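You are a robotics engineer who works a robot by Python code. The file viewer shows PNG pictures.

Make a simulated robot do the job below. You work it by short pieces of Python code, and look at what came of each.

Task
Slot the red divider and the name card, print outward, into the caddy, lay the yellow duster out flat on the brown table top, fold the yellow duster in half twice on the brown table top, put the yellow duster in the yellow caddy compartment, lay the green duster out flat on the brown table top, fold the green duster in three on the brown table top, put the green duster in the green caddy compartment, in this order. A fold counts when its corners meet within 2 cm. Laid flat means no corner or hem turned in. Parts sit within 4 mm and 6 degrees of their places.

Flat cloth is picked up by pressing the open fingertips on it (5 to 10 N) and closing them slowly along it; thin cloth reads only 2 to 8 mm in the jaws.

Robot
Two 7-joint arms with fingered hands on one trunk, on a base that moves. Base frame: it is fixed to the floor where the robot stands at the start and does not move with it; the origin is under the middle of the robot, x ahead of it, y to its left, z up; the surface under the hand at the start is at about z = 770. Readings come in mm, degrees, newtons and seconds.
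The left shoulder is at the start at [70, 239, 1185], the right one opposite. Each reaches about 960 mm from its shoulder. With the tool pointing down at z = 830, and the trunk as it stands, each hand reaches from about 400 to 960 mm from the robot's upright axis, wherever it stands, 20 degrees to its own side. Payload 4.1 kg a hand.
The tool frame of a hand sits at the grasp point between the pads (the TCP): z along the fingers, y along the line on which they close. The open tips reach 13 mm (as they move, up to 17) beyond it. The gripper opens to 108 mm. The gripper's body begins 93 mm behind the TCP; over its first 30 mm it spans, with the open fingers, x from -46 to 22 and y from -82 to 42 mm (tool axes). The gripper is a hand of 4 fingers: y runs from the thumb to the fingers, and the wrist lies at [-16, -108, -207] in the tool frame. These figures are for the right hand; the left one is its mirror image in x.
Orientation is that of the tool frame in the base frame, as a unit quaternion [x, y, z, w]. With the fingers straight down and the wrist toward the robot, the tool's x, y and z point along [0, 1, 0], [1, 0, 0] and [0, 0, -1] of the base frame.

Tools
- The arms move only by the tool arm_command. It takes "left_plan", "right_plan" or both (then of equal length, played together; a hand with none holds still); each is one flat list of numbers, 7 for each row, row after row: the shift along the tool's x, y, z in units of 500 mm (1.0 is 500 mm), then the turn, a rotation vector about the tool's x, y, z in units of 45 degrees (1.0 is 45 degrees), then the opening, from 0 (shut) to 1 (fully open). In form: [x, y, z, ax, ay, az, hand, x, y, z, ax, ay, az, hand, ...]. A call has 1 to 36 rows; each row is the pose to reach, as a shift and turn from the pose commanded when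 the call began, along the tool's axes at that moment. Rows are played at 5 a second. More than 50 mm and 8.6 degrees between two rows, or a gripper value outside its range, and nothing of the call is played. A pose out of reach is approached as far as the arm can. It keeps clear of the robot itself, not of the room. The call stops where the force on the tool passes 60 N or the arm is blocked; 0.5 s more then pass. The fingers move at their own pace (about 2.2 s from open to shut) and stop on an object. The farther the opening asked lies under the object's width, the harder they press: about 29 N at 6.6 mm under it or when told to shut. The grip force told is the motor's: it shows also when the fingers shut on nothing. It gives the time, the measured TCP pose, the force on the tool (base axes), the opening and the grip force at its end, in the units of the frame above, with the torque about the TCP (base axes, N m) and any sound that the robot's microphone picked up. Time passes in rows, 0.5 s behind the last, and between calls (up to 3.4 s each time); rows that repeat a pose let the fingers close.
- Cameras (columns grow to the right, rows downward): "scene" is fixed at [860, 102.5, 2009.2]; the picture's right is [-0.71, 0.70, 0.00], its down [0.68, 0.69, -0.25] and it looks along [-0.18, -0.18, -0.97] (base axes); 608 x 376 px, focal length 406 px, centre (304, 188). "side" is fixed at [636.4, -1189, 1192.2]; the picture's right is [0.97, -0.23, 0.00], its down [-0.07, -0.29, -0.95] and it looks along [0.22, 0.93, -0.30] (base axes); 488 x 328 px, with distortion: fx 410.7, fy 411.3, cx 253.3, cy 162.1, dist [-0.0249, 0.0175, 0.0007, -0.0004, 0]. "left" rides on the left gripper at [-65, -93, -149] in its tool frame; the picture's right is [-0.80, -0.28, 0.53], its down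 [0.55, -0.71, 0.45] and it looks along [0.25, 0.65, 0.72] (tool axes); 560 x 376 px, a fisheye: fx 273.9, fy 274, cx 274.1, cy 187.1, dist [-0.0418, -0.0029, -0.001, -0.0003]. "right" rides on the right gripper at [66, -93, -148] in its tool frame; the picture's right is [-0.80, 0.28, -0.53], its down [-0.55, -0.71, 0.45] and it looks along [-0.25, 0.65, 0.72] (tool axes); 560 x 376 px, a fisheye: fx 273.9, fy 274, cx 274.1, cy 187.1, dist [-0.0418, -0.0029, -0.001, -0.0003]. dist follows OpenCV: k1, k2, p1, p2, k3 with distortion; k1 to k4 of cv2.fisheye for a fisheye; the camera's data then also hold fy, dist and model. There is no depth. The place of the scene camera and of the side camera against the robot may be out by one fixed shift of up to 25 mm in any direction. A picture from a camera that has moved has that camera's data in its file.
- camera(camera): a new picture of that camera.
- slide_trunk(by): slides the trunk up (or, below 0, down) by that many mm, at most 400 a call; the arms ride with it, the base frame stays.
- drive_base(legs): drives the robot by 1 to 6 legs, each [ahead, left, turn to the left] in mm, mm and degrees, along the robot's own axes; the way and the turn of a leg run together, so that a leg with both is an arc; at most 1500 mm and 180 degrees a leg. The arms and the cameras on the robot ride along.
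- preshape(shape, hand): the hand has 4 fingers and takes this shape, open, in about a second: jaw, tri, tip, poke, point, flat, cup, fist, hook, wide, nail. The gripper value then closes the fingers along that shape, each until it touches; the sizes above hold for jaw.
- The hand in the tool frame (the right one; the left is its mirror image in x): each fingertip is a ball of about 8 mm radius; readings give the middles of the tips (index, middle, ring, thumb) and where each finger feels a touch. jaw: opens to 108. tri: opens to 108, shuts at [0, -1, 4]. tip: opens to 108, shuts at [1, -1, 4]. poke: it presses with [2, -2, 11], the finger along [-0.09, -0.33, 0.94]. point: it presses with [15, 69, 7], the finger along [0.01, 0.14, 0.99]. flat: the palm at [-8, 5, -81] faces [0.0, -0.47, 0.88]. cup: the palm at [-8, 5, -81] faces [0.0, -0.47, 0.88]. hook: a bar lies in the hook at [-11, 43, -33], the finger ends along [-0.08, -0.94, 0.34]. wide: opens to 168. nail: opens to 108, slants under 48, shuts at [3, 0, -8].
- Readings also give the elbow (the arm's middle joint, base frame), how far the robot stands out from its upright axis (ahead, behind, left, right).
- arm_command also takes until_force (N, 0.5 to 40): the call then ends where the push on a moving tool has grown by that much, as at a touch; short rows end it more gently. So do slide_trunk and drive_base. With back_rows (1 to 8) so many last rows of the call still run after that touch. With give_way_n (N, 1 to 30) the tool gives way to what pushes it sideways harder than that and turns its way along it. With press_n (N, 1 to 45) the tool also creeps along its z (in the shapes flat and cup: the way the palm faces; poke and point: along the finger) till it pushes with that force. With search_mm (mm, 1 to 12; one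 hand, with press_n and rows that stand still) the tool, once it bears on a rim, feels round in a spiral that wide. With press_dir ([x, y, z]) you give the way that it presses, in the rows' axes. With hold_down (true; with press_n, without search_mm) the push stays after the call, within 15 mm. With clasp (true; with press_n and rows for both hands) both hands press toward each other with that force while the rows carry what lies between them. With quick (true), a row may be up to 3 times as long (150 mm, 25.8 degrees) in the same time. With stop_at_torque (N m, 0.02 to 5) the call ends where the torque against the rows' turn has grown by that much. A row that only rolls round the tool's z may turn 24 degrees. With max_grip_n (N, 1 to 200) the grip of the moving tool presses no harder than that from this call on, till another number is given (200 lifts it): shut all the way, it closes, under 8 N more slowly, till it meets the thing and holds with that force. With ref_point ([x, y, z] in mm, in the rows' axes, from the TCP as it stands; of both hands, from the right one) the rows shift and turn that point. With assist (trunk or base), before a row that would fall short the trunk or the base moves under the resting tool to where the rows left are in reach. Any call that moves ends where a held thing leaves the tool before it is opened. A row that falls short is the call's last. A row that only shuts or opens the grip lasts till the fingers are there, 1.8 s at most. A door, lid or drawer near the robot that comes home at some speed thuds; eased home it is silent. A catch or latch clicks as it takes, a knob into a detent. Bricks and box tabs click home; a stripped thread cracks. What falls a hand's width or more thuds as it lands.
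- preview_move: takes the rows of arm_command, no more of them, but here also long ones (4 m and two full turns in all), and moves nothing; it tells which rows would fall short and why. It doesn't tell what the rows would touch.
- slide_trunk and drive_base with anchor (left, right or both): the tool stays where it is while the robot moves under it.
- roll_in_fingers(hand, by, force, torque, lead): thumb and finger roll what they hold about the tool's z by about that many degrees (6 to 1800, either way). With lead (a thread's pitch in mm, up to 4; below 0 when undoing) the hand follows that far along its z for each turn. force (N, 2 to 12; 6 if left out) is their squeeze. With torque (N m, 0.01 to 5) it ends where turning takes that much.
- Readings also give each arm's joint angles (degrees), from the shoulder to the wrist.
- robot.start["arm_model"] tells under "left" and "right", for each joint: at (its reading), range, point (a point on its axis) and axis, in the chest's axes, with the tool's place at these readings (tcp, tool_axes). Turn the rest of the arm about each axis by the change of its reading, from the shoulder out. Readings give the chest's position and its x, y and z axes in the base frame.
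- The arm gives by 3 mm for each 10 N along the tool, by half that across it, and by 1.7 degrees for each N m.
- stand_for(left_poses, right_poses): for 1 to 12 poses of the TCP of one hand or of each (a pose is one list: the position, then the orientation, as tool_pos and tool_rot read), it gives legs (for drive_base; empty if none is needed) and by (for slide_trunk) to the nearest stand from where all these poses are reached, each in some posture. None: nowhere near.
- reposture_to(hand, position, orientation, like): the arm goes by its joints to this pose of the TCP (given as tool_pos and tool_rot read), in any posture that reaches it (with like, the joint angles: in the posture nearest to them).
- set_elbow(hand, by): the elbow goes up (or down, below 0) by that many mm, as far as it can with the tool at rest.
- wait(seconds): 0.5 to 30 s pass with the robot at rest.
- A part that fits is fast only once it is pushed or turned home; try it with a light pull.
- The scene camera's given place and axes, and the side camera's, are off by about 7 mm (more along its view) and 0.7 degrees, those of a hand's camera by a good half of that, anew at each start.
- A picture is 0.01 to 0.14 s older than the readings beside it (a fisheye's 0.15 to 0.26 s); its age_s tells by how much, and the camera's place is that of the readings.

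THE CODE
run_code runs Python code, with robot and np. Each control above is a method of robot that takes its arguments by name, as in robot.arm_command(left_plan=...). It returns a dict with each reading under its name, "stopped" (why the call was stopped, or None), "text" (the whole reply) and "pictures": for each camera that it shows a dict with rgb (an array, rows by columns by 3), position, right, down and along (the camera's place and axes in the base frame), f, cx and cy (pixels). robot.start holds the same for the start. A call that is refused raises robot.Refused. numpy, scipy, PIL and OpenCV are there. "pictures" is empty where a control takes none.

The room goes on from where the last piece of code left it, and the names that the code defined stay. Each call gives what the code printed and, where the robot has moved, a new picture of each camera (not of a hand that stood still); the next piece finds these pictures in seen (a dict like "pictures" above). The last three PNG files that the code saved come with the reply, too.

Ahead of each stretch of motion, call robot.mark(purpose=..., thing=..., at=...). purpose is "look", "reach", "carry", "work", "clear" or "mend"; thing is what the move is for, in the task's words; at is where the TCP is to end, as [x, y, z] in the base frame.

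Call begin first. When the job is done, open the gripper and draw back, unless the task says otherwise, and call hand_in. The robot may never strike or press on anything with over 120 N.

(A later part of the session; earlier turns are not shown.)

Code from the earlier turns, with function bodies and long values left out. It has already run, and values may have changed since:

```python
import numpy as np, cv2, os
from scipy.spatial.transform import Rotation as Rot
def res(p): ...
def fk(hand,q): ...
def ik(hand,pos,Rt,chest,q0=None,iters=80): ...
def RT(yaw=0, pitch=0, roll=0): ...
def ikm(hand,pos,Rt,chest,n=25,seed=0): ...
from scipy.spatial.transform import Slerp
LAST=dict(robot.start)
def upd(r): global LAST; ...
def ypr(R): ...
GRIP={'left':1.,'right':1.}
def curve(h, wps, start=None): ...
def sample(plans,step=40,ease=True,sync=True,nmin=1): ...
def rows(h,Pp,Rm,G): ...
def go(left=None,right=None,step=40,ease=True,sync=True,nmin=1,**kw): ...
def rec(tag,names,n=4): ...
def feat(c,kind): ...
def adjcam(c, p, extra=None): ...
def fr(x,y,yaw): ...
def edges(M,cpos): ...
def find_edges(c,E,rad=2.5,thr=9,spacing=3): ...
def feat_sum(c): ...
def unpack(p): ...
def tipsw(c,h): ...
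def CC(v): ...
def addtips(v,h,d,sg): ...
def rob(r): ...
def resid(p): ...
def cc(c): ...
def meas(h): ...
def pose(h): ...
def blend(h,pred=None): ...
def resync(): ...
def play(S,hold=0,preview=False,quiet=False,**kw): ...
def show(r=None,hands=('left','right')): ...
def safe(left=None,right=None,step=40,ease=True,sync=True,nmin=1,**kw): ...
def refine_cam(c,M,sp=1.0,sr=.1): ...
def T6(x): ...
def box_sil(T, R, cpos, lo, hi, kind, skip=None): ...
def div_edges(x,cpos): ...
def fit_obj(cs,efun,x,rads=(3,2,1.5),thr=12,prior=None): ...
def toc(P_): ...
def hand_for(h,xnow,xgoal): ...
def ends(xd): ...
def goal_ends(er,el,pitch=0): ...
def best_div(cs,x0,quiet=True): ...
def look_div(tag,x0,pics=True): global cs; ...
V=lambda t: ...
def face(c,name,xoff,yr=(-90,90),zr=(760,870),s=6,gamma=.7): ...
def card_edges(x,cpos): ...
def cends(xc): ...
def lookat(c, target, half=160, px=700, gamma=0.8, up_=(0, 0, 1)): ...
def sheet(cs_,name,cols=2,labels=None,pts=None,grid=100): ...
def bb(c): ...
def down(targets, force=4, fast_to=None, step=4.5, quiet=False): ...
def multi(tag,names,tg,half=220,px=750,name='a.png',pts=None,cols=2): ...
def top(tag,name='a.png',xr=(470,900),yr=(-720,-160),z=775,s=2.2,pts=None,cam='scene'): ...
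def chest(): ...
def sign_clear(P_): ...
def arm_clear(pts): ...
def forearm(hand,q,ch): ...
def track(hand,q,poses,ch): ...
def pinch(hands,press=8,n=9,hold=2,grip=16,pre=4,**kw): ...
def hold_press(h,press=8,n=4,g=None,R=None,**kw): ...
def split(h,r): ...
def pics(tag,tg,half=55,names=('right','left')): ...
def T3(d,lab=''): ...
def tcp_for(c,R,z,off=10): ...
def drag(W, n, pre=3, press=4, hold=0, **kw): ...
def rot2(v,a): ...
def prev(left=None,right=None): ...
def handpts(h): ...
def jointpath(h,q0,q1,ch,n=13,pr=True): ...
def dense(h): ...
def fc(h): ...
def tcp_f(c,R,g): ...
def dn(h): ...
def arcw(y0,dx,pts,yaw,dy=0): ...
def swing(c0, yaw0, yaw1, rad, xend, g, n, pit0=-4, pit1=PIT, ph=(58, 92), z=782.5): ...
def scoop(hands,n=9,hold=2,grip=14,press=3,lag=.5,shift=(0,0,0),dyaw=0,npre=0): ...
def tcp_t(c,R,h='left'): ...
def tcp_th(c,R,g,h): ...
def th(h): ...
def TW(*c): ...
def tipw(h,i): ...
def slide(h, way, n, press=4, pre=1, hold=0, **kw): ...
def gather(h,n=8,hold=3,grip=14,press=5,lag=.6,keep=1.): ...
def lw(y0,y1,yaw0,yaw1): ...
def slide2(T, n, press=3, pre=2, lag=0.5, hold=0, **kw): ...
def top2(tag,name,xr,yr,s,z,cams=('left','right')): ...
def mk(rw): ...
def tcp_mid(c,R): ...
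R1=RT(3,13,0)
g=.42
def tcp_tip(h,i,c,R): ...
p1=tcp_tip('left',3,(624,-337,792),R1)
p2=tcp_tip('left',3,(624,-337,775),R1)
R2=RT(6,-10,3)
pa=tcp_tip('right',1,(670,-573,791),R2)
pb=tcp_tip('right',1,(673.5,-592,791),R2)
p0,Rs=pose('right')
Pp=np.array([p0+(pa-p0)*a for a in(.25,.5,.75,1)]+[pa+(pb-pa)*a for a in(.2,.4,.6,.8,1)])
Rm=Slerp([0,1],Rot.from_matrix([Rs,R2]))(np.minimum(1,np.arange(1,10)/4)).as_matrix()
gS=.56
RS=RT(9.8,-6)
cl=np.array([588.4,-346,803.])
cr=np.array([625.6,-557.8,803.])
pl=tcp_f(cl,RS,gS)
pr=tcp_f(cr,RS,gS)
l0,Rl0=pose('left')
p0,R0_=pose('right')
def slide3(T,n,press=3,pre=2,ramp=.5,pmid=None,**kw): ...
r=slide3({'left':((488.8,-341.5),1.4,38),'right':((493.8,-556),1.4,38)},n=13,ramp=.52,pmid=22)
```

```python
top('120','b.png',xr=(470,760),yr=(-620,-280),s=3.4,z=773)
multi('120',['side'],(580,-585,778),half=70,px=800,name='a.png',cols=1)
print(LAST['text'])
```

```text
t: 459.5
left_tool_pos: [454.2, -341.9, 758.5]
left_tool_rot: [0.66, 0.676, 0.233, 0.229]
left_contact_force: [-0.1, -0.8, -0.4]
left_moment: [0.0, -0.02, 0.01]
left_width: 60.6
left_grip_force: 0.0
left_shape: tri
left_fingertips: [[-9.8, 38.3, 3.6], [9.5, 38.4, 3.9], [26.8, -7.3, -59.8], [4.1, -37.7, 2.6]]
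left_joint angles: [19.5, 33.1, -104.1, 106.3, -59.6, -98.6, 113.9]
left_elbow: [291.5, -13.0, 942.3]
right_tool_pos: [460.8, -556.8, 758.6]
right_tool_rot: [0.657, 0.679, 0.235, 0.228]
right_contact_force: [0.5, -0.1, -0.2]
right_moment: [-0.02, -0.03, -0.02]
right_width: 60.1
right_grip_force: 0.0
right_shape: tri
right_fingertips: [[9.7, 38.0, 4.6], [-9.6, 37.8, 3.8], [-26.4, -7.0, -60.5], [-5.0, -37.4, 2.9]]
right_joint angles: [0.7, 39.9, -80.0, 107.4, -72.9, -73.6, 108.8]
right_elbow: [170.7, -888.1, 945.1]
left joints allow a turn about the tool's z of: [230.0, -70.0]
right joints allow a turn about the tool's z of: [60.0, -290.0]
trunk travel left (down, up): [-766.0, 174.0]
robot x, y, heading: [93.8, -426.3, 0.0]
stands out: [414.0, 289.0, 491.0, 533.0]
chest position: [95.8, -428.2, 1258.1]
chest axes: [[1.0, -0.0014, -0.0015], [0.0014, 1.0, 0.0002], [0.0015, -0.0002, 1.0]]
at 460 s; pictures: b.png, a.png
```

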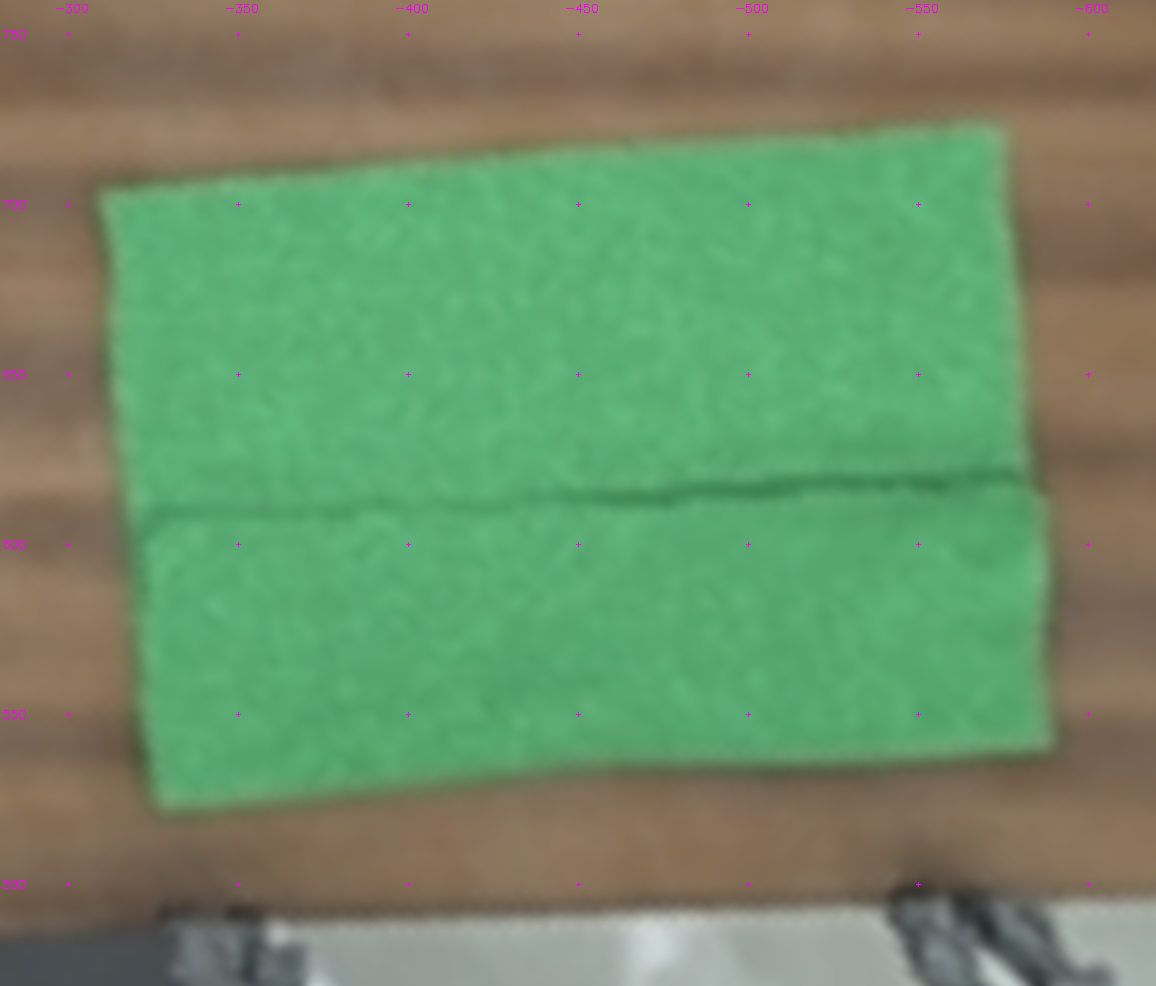

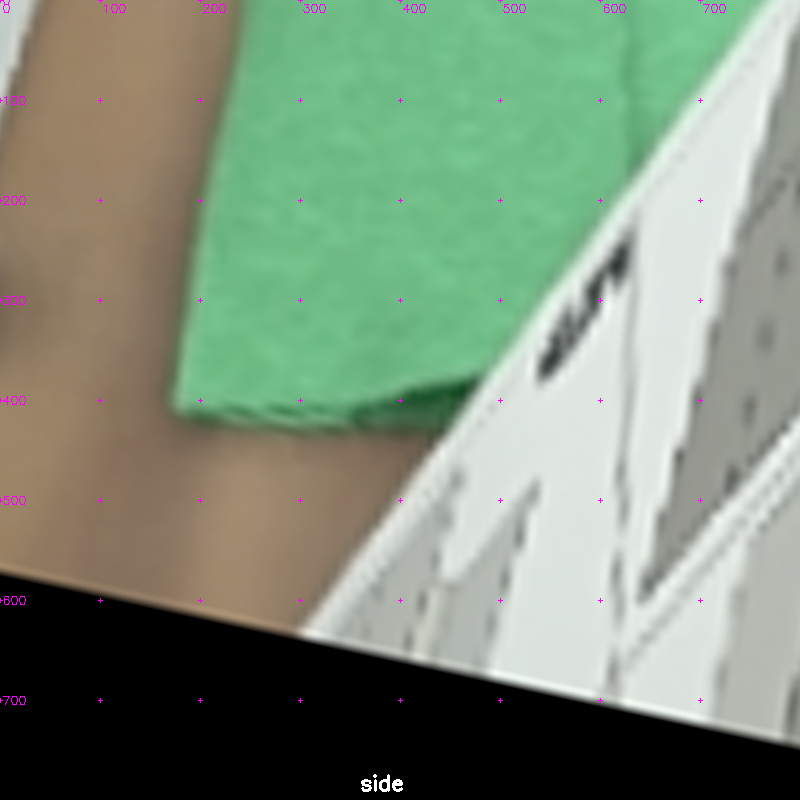

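```python
g1=.88; R1=RT(3.8,36)
u=np.array([np.cos(np.radians(3.8)),np.sin(np.radians(3.8))]); v=np.array([u[1],-u[0]])
cl=np.array([522.5,-327])+28*u+26*v; cr=np.array([540,-589])+27*u-26*v; print(cl,cr)
robot.mark(purpose='mend',thing='green duster',at=((tcp_f([*cl,781],R1,g1)+tcp_f([*cr,781],R1,g1))/2).round().tolist())
S={}
ks=np.array([0.02,.14,.38,.66,.88,.98,1]); zs=np.array([786,794,799,801,799,795,792.]); Gs=np.array([.64,.73,.82,.88,.88,.88,.88]); Gl=np.array([.59,.68,.77,.85,.88,.88,.88])
for h,c in(('left',cl),('right',cr)):
    f0=fc(h); Rm=Slerp([0,1],Rot.from_matrix([pose(h)[1],R1]))(ks).as_matrix()
    Pp=np.array([tcp_f([*(f0[:2]+(c-f0[:2])*k),z],R_,gl) for k,z,R_,gl in zip(ks,zs,Rm,Gl)]); S[h]=(Pp,Rm,Gs)
    print(h,[(p+R_@[0,-(gl*54+8),3])[[0,2]].round().tolist() for p,R_,gl in zip(Pp,Rm,Gl)])
if play(S,preview=True):
    r=play(S,quiet=True); print(r['stopped'],fc('left'),th('left'),fc('right'),th('right'))
    r=down({'left':(pose('left')[0]+[0,0,-16],R1,g1),'right':(pose('right')[0]+[0,0,-16],R1,g1)},force=2.5)
    print(fc('left'),fc('right'))
```

```text
[ 552.16156252 -351.08716896] [ 565.21751823 -561.26776651]
left [[425.0, 738.0], [425.0, 740.0], [432.0, 740.0], [443.0, 737.0], [454.0, 734.0], [461.0, 730.0], [462.0, 728.0]]
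right [[431.0, 738.0], [432.0, 740.0], [441.0, 740.0], [454.0, 737.0], [467.0, 734.0], [474.0, 730.0], [475.0, 728.0]]
preview: 7 rows; every row is in reach
None [ 552.4438908  -351.13867663  790.26827215] [ 462.17503143 -349.44037178  727.64165011] [ 564.57532219 -561.87224191  791.00739077] [ 475.25539736 -574.53216413  727.32937338]
t 463.1 stopped stopped in row 4 (right hand): the force on the tool changed by as much as was asked; the commanded pose now lies on the row's line, as far along as the tool got
  left [ 506.7 -353.   750.6] est [ 506.7 -353.   750.6] ypr [ 4.  36.2  0.2] F [-1.0, -1.2, 1.7] M [-0.02, -0.03, 0.01] w 97.3 g 0.0 q [21, 30, -98, 103, -53, -95, 112] elb [307, -31, 940]
  right [ 518.4 -563.6  751. ] est [ 518.4 -563.6  751. ] ypr [ 3.5 35.8 -0. ] F [-0.4, -0.2, 0.4] M [-0.06, -0.04, 0.02] w 96.5 g 0.1 q [6, 41, -78, 106, -65, -68, 109] elb [214, -896, 951]
  > left joints allow a turn about the tool's z of: [240.0, -60.0]
  > right joints allow a turn about the tool's z of: [50.0, -300.0]
  > stopped in row 4 (right hand): the force on the tool changed by as much as was asked; the commanded pose now lies on the row's line, as far along as the tool got
[ 553.75944385 -349.33158378  779.82711014] [ 565.38673396 -561.12876056  779.62223449]
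at 463 s; pictures: scene, right, left, side
```

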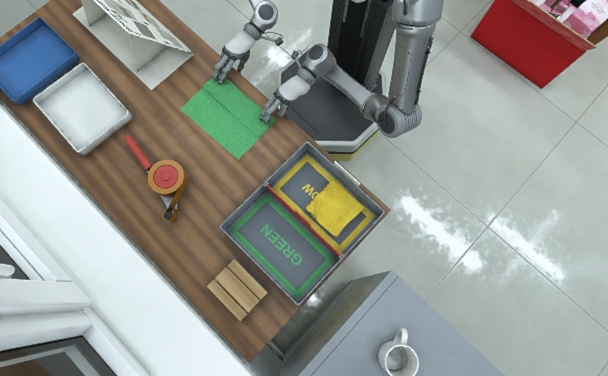

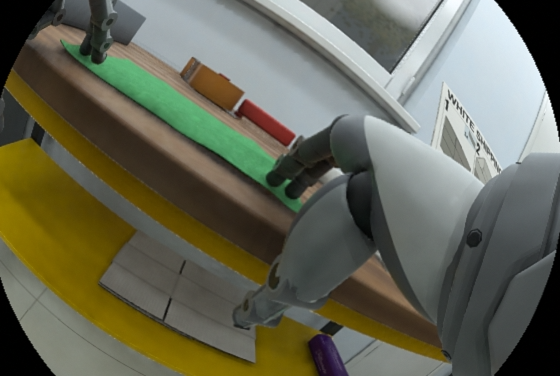

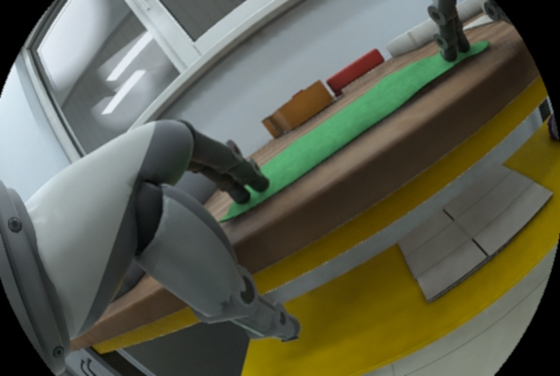

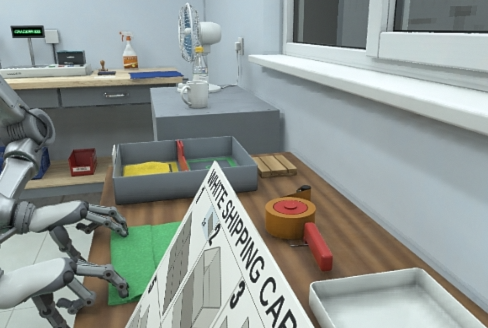

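```python
pl=pose('left')[0]; pr=pose('right')[0]
tl=pl[:2]+np.array([488.8,-348.5])-fc('left')[:2]+[0,2]; tr=pr[:2]+np.array([494,-561])-fc('right')[:2]+[0,2]
robot.mark(purpose='work',thing='green duster',at=[*((tl+tr)/2).round(),750])
r=drag({'left':[(tl,-2.4)],'right':[(tr,-2.2)]},n=11,pre=3,press=4.5,press_dir=dn('left'))
print(fc('left'),fc('right'))
rec('121',['scene','side','left','right'])
multi('121',['scene','side','left','right'],(500,-455,775),half=170,px=700,name='a.png')
top('121','b.png',xr=(440,700),yr=(-620,-280),s=3,z=773)
```

```text
preview: 14 rows; every row is in reach
t 466.4 stopped None
  left [ 441.6 -349.5  750.4] est [ 441.6 -349.5  750.4] ypr [ 1.7 36.5 -0.3] F [1.7, -1.1, 6.2] M [0.07, -0.24, -0.01] w 97.3 g 0.1 q [16, 32, -101, 105, -61, -96, 112] elb [268, -18, 930]
  right [ 446.4 -561.5  749.4] est [ 446.4 -561.5  749.4] ypr [ 1.6 36.4 -0. ] F [1.1, 0.0, 5.2] M [-0.03, -0.26, 0.02] w 97.2 g 0.1 q [-1, 40, -79, 108, -73, -73, 109] elb [161, -893, 948]
  > left joints allow a turn about the tool's z of: [220.0, -60.0]
  > right joints allow a turn about the tool's z of: [60.0, -290.0]
[ 488.60881912 -348.15787964  779.98330844] [ 493.28546636 -560.71886186  777.9842241 ]
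at 466 s; pictures: scene, right, left, side, a.png, b.png
```

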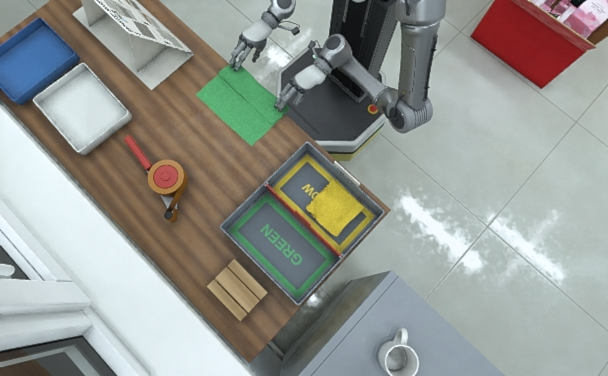

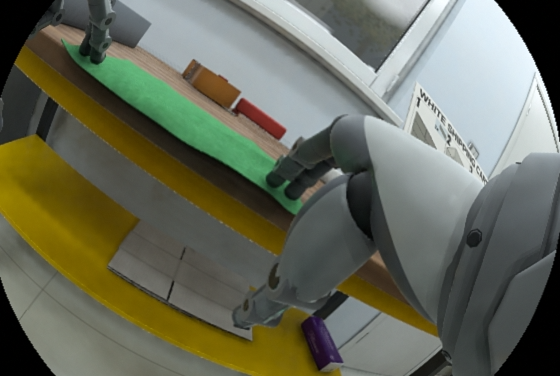

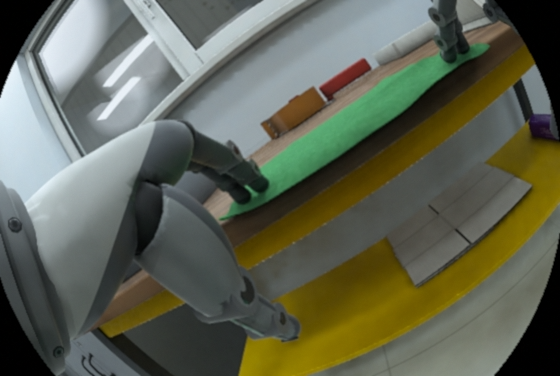

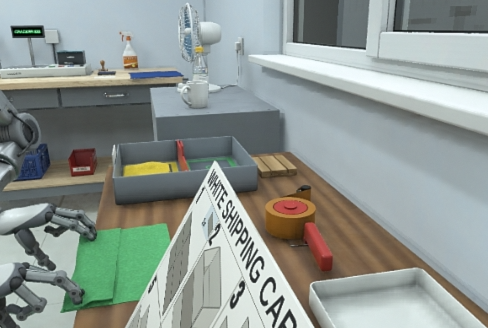

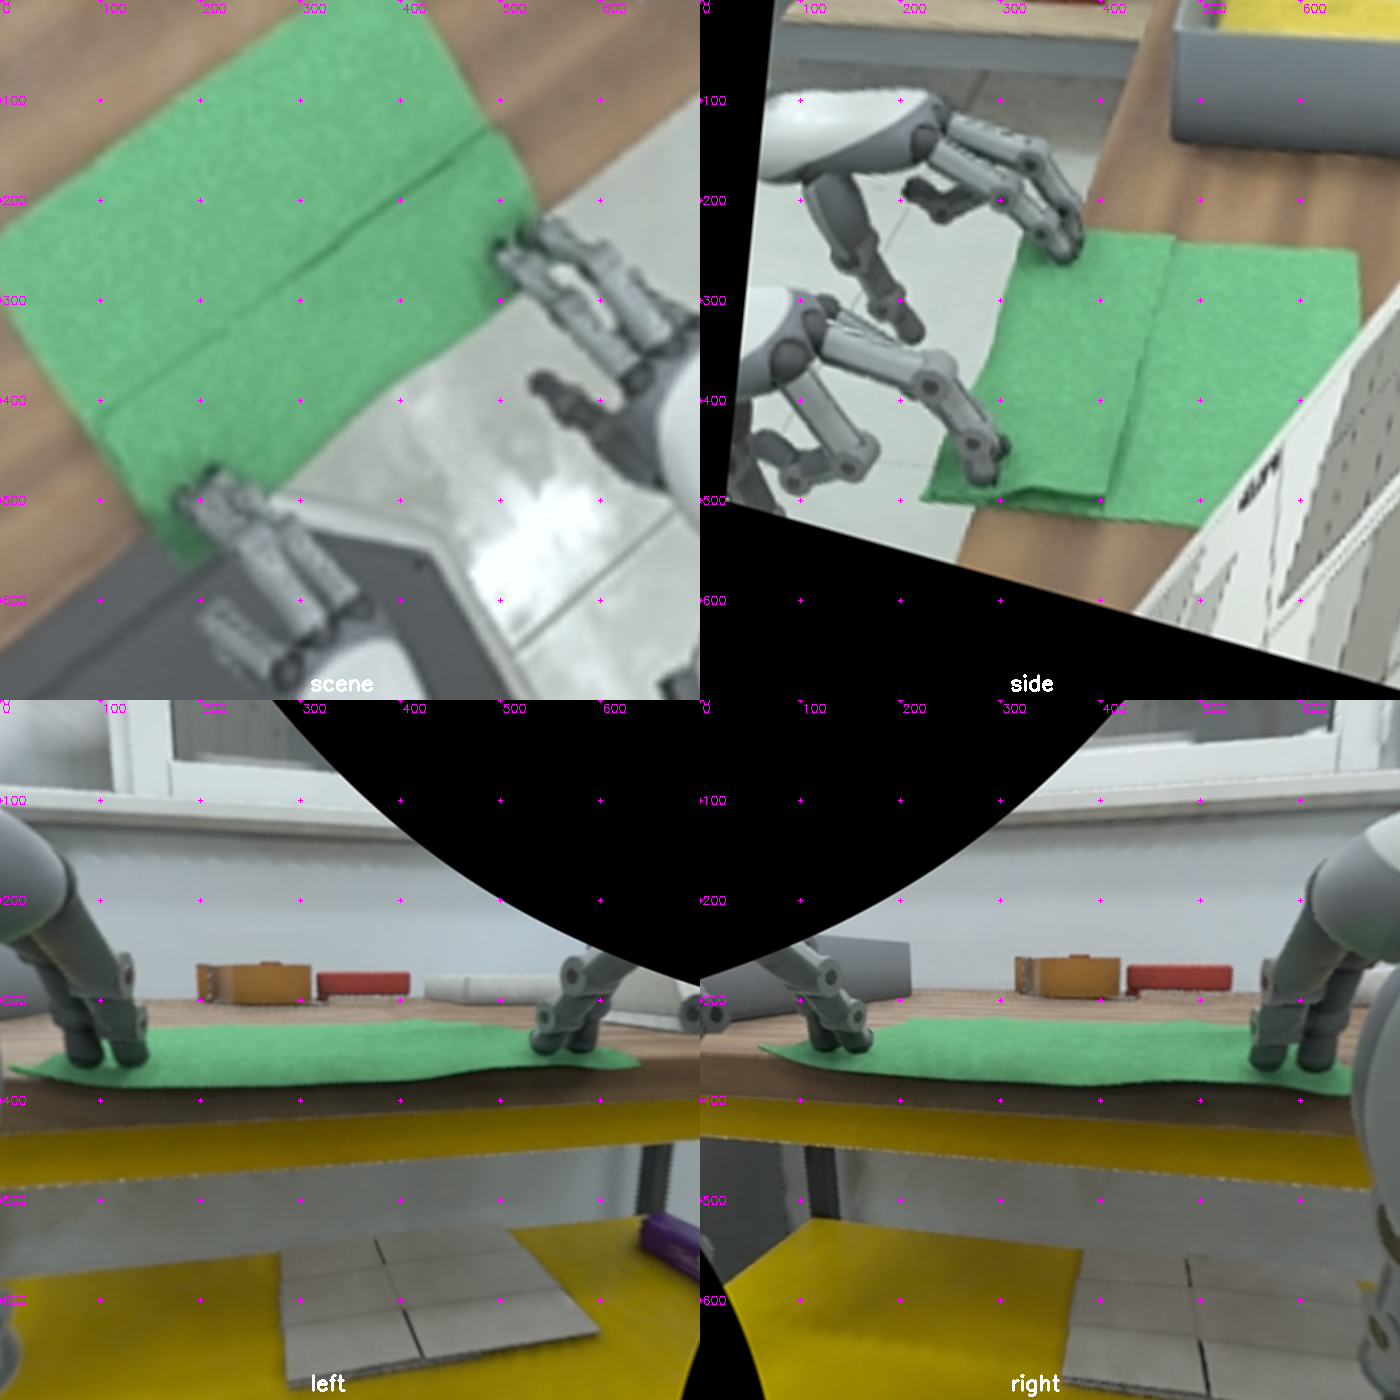

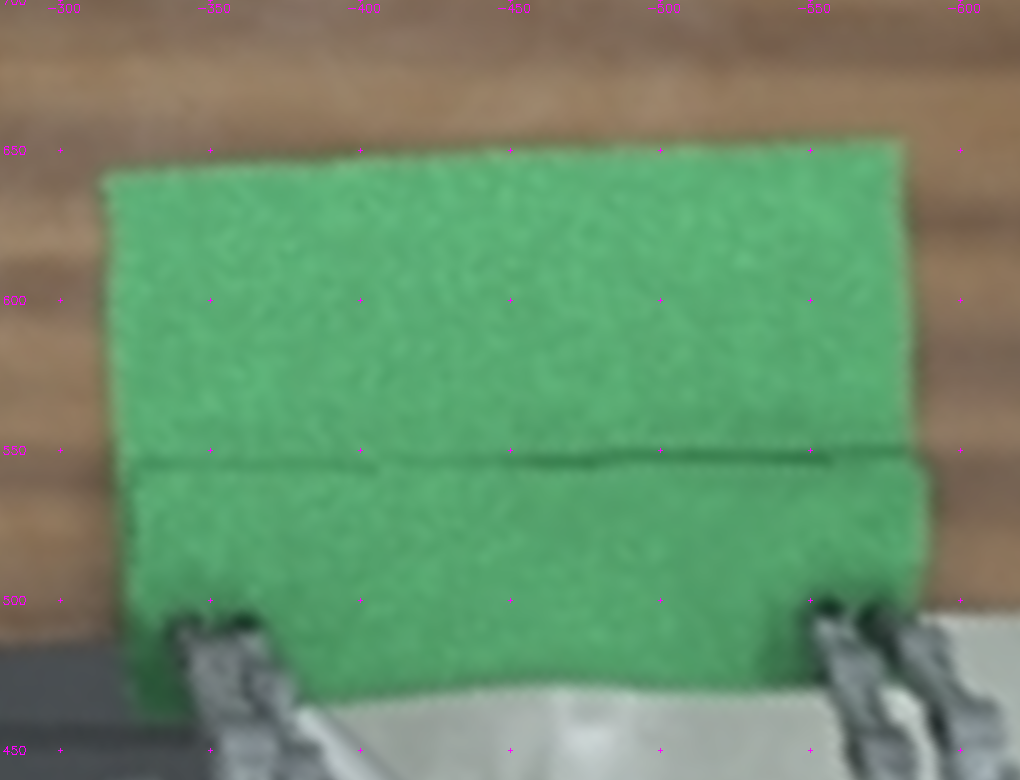

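```python
robot.mark(purpose='reach',thing='green duster',at=[482,-455,777])
r=scoop(['left','right'],n=13,hold=2,grip=11,press=3)
rec('122',['scene','side','left','right'])
multi('122',['left','right'],(485,-348,775),half=60,px=600,name='b.png')
multi('122',['left','right','side'],(490,-561,775),half=60,px=600,name='c.png',cols=3)
top('122','a.png',xr=(440,700),yr=(-620,-280),s=3,z=773)
```

```text
t 470.0 stopped None
  left [ 479.  -349.5  774.9] est [ 479.  -349.5  774.9] ypr [ 1.7 36.3 -0.4] F [-0.2, 0.2, 3.5] M [-0.05, -0.04, -0.01] w 31.3 g 0.1 q [19, 33, -98, 109, -57, -94, 108] elb [285, -13, 940]
  right [ 484.1 -561.2  777.5] est [ 484.1 -561.2  777.5] ypr [ 1.3 36.1  0.1] F [0.3, -1.1, 5.9] M [0.06, -0.07, 0.05] w 10.9 g 0.1 q [1, 41, -76, 112, -67, -71, 103] elb [180, -893, 948]
  > left joints allow a turn about the tool's z of: [220.0, -60.0]
  > right joints allow a turn about the tool's z of: [50.0, -300.0]
left tips [[-8.8, 11.0, 3.8], [9.0, 55.8, 4.2], [26.8, -7.3, -59.8], [0.3, -12.6, 2.5]] fc [ 508.3 -348.6  791.4]
right tips [[9.9, 8.8, 4.1], [-8.6, 27.4, 5.3], [-26.4, -7.0, -60.5], [0.8, -9.9, 4.0]] fc [ 501.5 -560.1  784.4]
at 471 s; pictures: scene, right, left, side, b.png, c.png, a.png
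```

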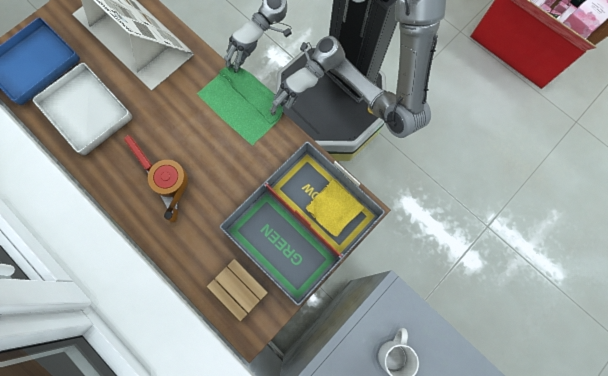

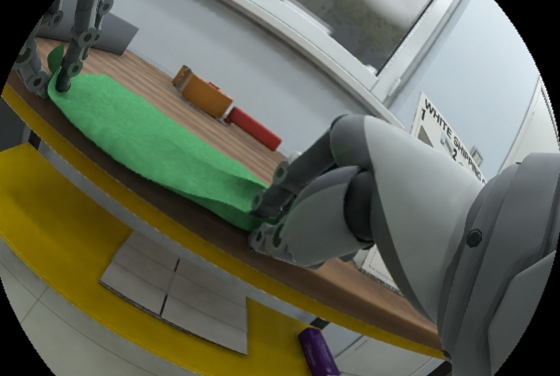

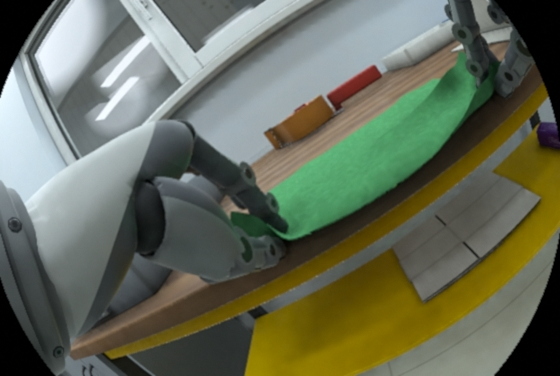

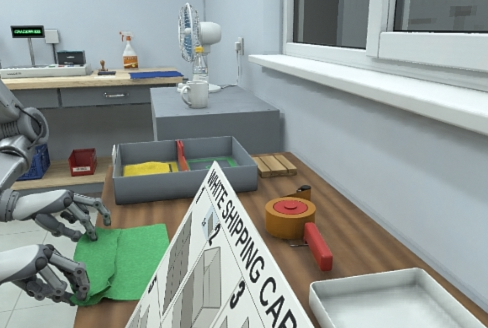

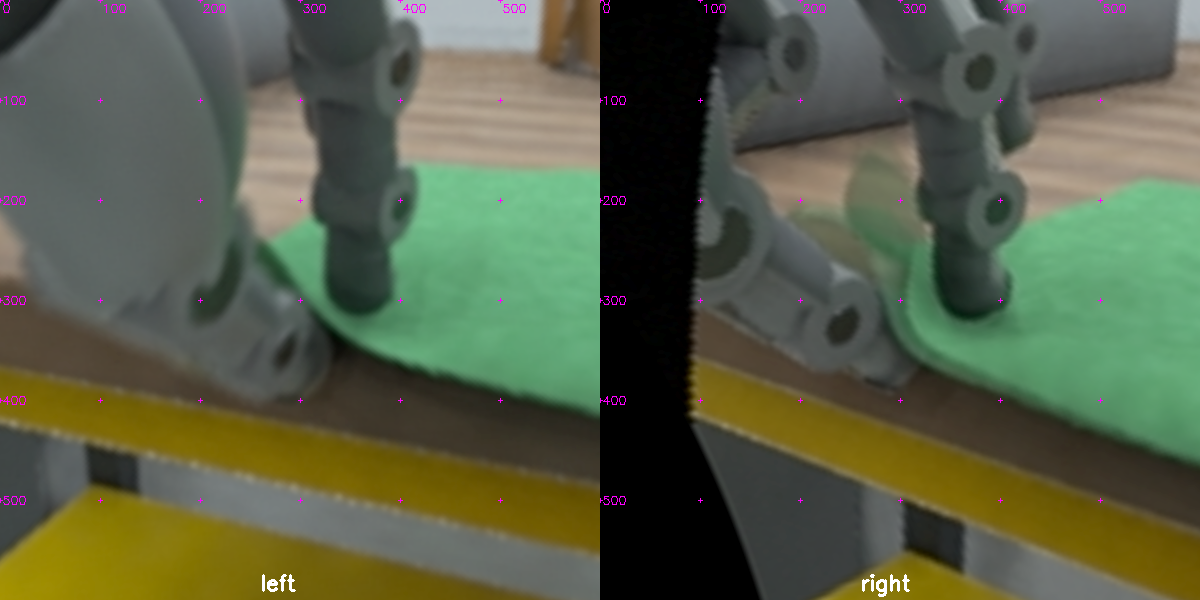

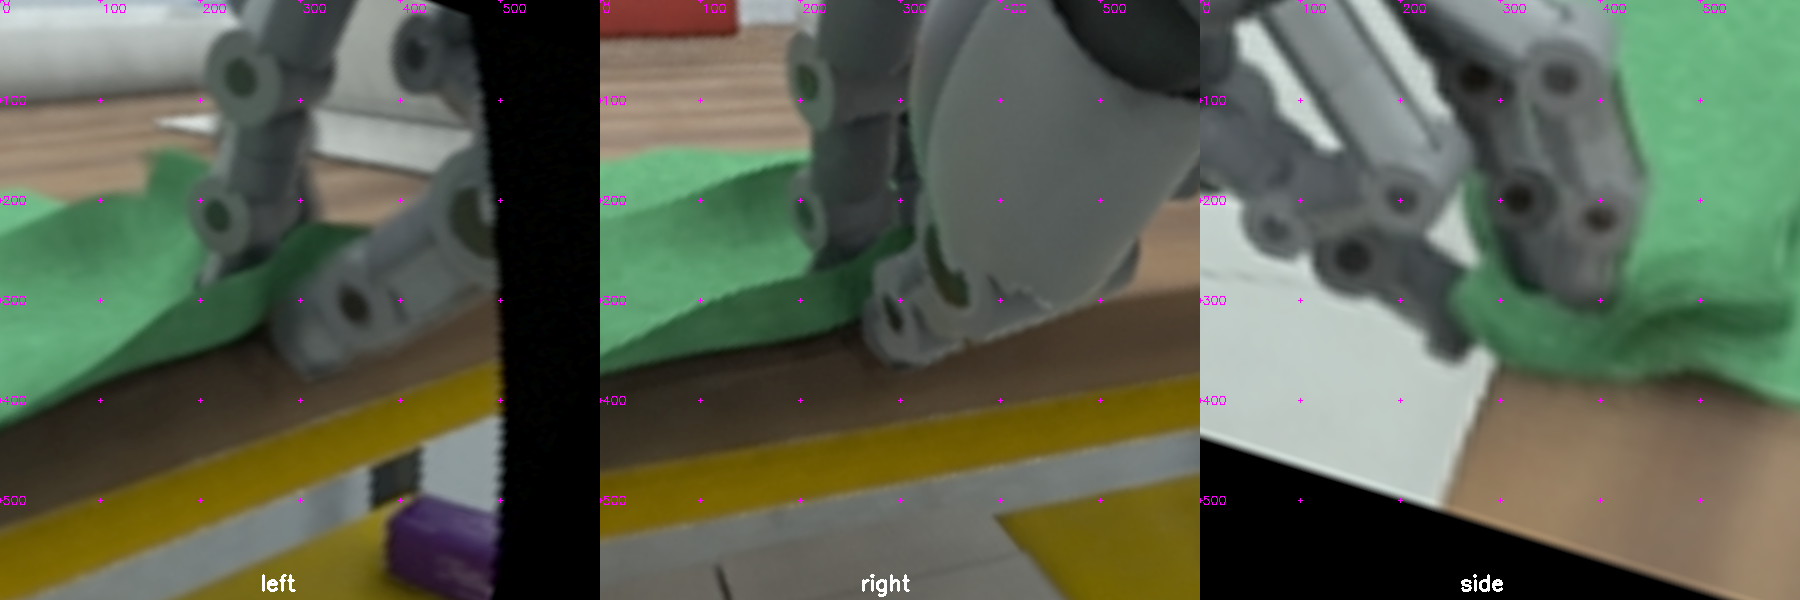

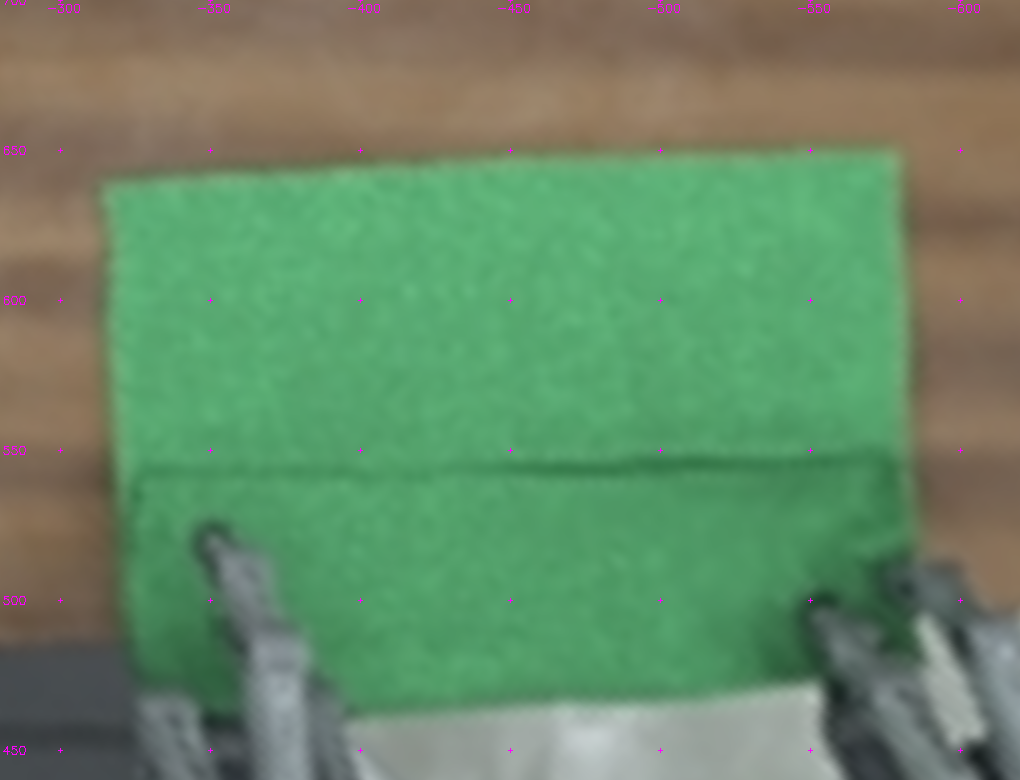

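```python
r=upd(robot.wait(seconds=0.6)); show(r)
print(LAST['left_fingertips'],LAST['right_fingertips'])
rec('123',['scene','side','left','right'])
multi('123',['left','right','side'],(485,-348,775),half=60,px=600,name='b.png',cols=3)
multi('123',['left','right','side'],(490,-561,775),half=60,px=600,name='c.png',cols=3)
```

```text
t 472.1 stopped None
  left [ 478.5 -349.9  775.4] est [ 479.  -349.5  774.9] ypr [ 1.7 36.3 -0.4] F [-1.21, -0.59, 4.3] M [-0.06, -0.04, 0.03] w 16.7 g 5.1 q [19, 33, -98, 109, -57, -94, 108] elb [285, -13, 940]
    touch [None, None, None, [-2.3, 3.1, 9.6]]
  right [ 484.3 -561.7  777.4] est [ 484.1 -561.2  777.5] ypr [ 1.3 36.1  0.1] F [-0.82, -0.75, 5.31] M [0.07, -0.11, -0.03] w 2.2 g 11.3 q [1, 41, -76, 112, -67, -71, 103] elb [180, -893, 948]
[[-10.1, 13.5, 6.2], [9.2, 48.8, 3.8], [27.3, -5.5, -65.9], [-2.1, 0.0, 2.9]] [[11.4, 11.5, 6.6], [-9.0, 17.8, 2.1], [-26.5, -5.0, -70.6], [2.4, -2.2, 2.5]]
at 472 s; pictures: scene, side, b.png, c.png
```

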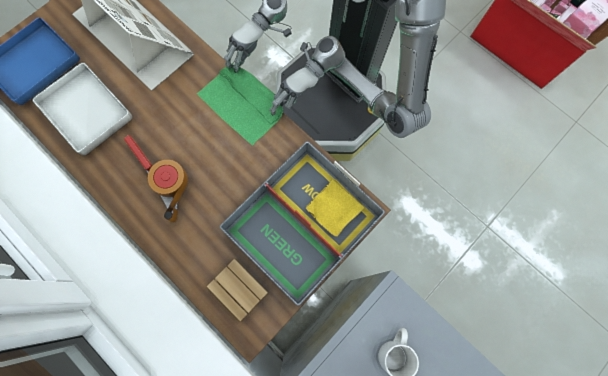

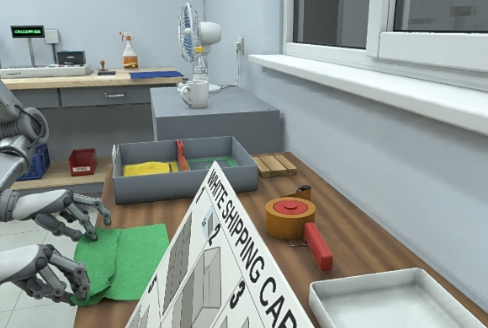

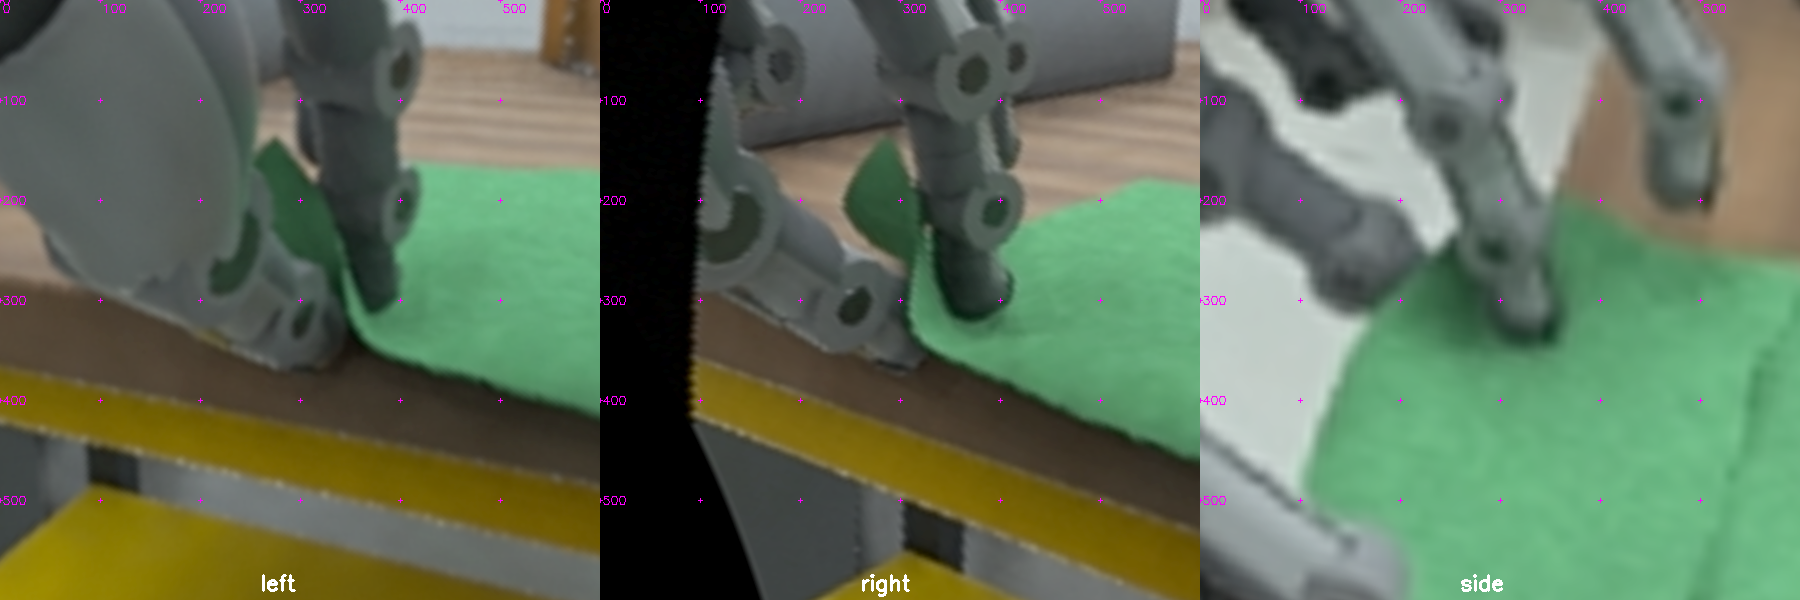

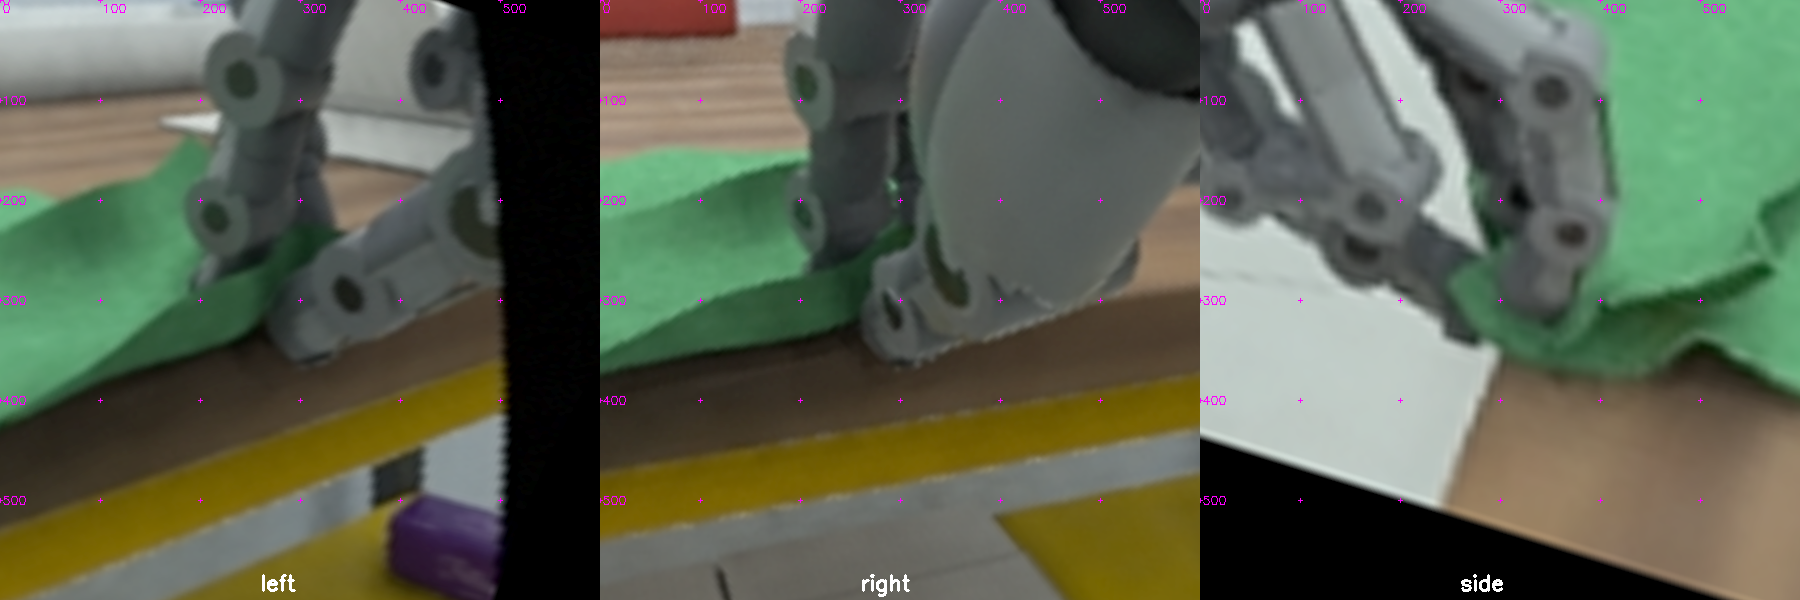

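```python
robot.mark(purpose='work',thing='green duster',at=[598,-451,809])
pathL=[(479.5,784,36),(484,797,34),(497,812,28),(520,825,18),(548,829,6),(574,821,-6),(594,808,-15)]
pathR=[(485,786,36),(489.5,799,34),(503,814,28),(527,828,18),(556,832,6),(583,823,-6),(603,809,-15)]
WL=[((x,-349.8+.04*(x-479),z),RT(2,p),0) for x,z,p in pathL]; WR=[((x,-561.2+.04*(x-484),z),RT(2,p),0) for x,z,p in pathR]
r=safe(left=WL,right=WR,step=22)
print(LAST['left_fingertips'],LAST['right_fingertips'])
rec('124',['scene','side','left','right'])
multi('124',['scene','side','left','right'],(590,-452,790),half=170,px=700,name='b.png')
multi('124',['side'],(580,-580,790),half=60,px=700,name='a.png',cols=1,pts=[(550.5,-585,772),(567,-584,772)])
top2('124','c.png',(510,700),(-620,-280),2.8,775,('scene','left','right'))
```

```text
preview: 15 rows; every row is in reach
t 475.6 stopped None
  left [ 594.7 -344.6  808.2] est [ 594.2 -345.   808.1] ypr [  2.  -15.    0.5] F [0.4, 0.5, -0.3] M [0.03, 0.01, -0.02] w 5.8 g 10.7 q [35, 34, -66, 118, 23, -93, 81] elb [402, -18, 1003]
  right [ 603.2 -557.   804.5] est [ 603.2 -557.   804.5] ypr [  2.1 -15.    0. ] F [0.2, 0.8, 0.6] M [0.0, 0.01, 0.0] w 0.1 g 10.8 q [28, 36, -57, 118, 23, -90, 67] elb [366, -856, 989]
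  > left joints allow a turn about the tool's z of: [250.0, -80.0]
  > right joints allow a turn about the tool's z of: [40.0, -240.0]
[[-14.3, 10.6, 6.1], [8.9, 39.5, 3.8], [27.3, -4.4, -71.7], [-2.4, -0.2, 3.8]] [[13.2, 10.9, 6.0], [-8.8, 17.5, 2.4], [-26.5, -5.0, -70.6], [3.2, 1.5, 3.2]]
at 477 s; pictures: scene, right, left, side, b.png, a.png, c.png
```

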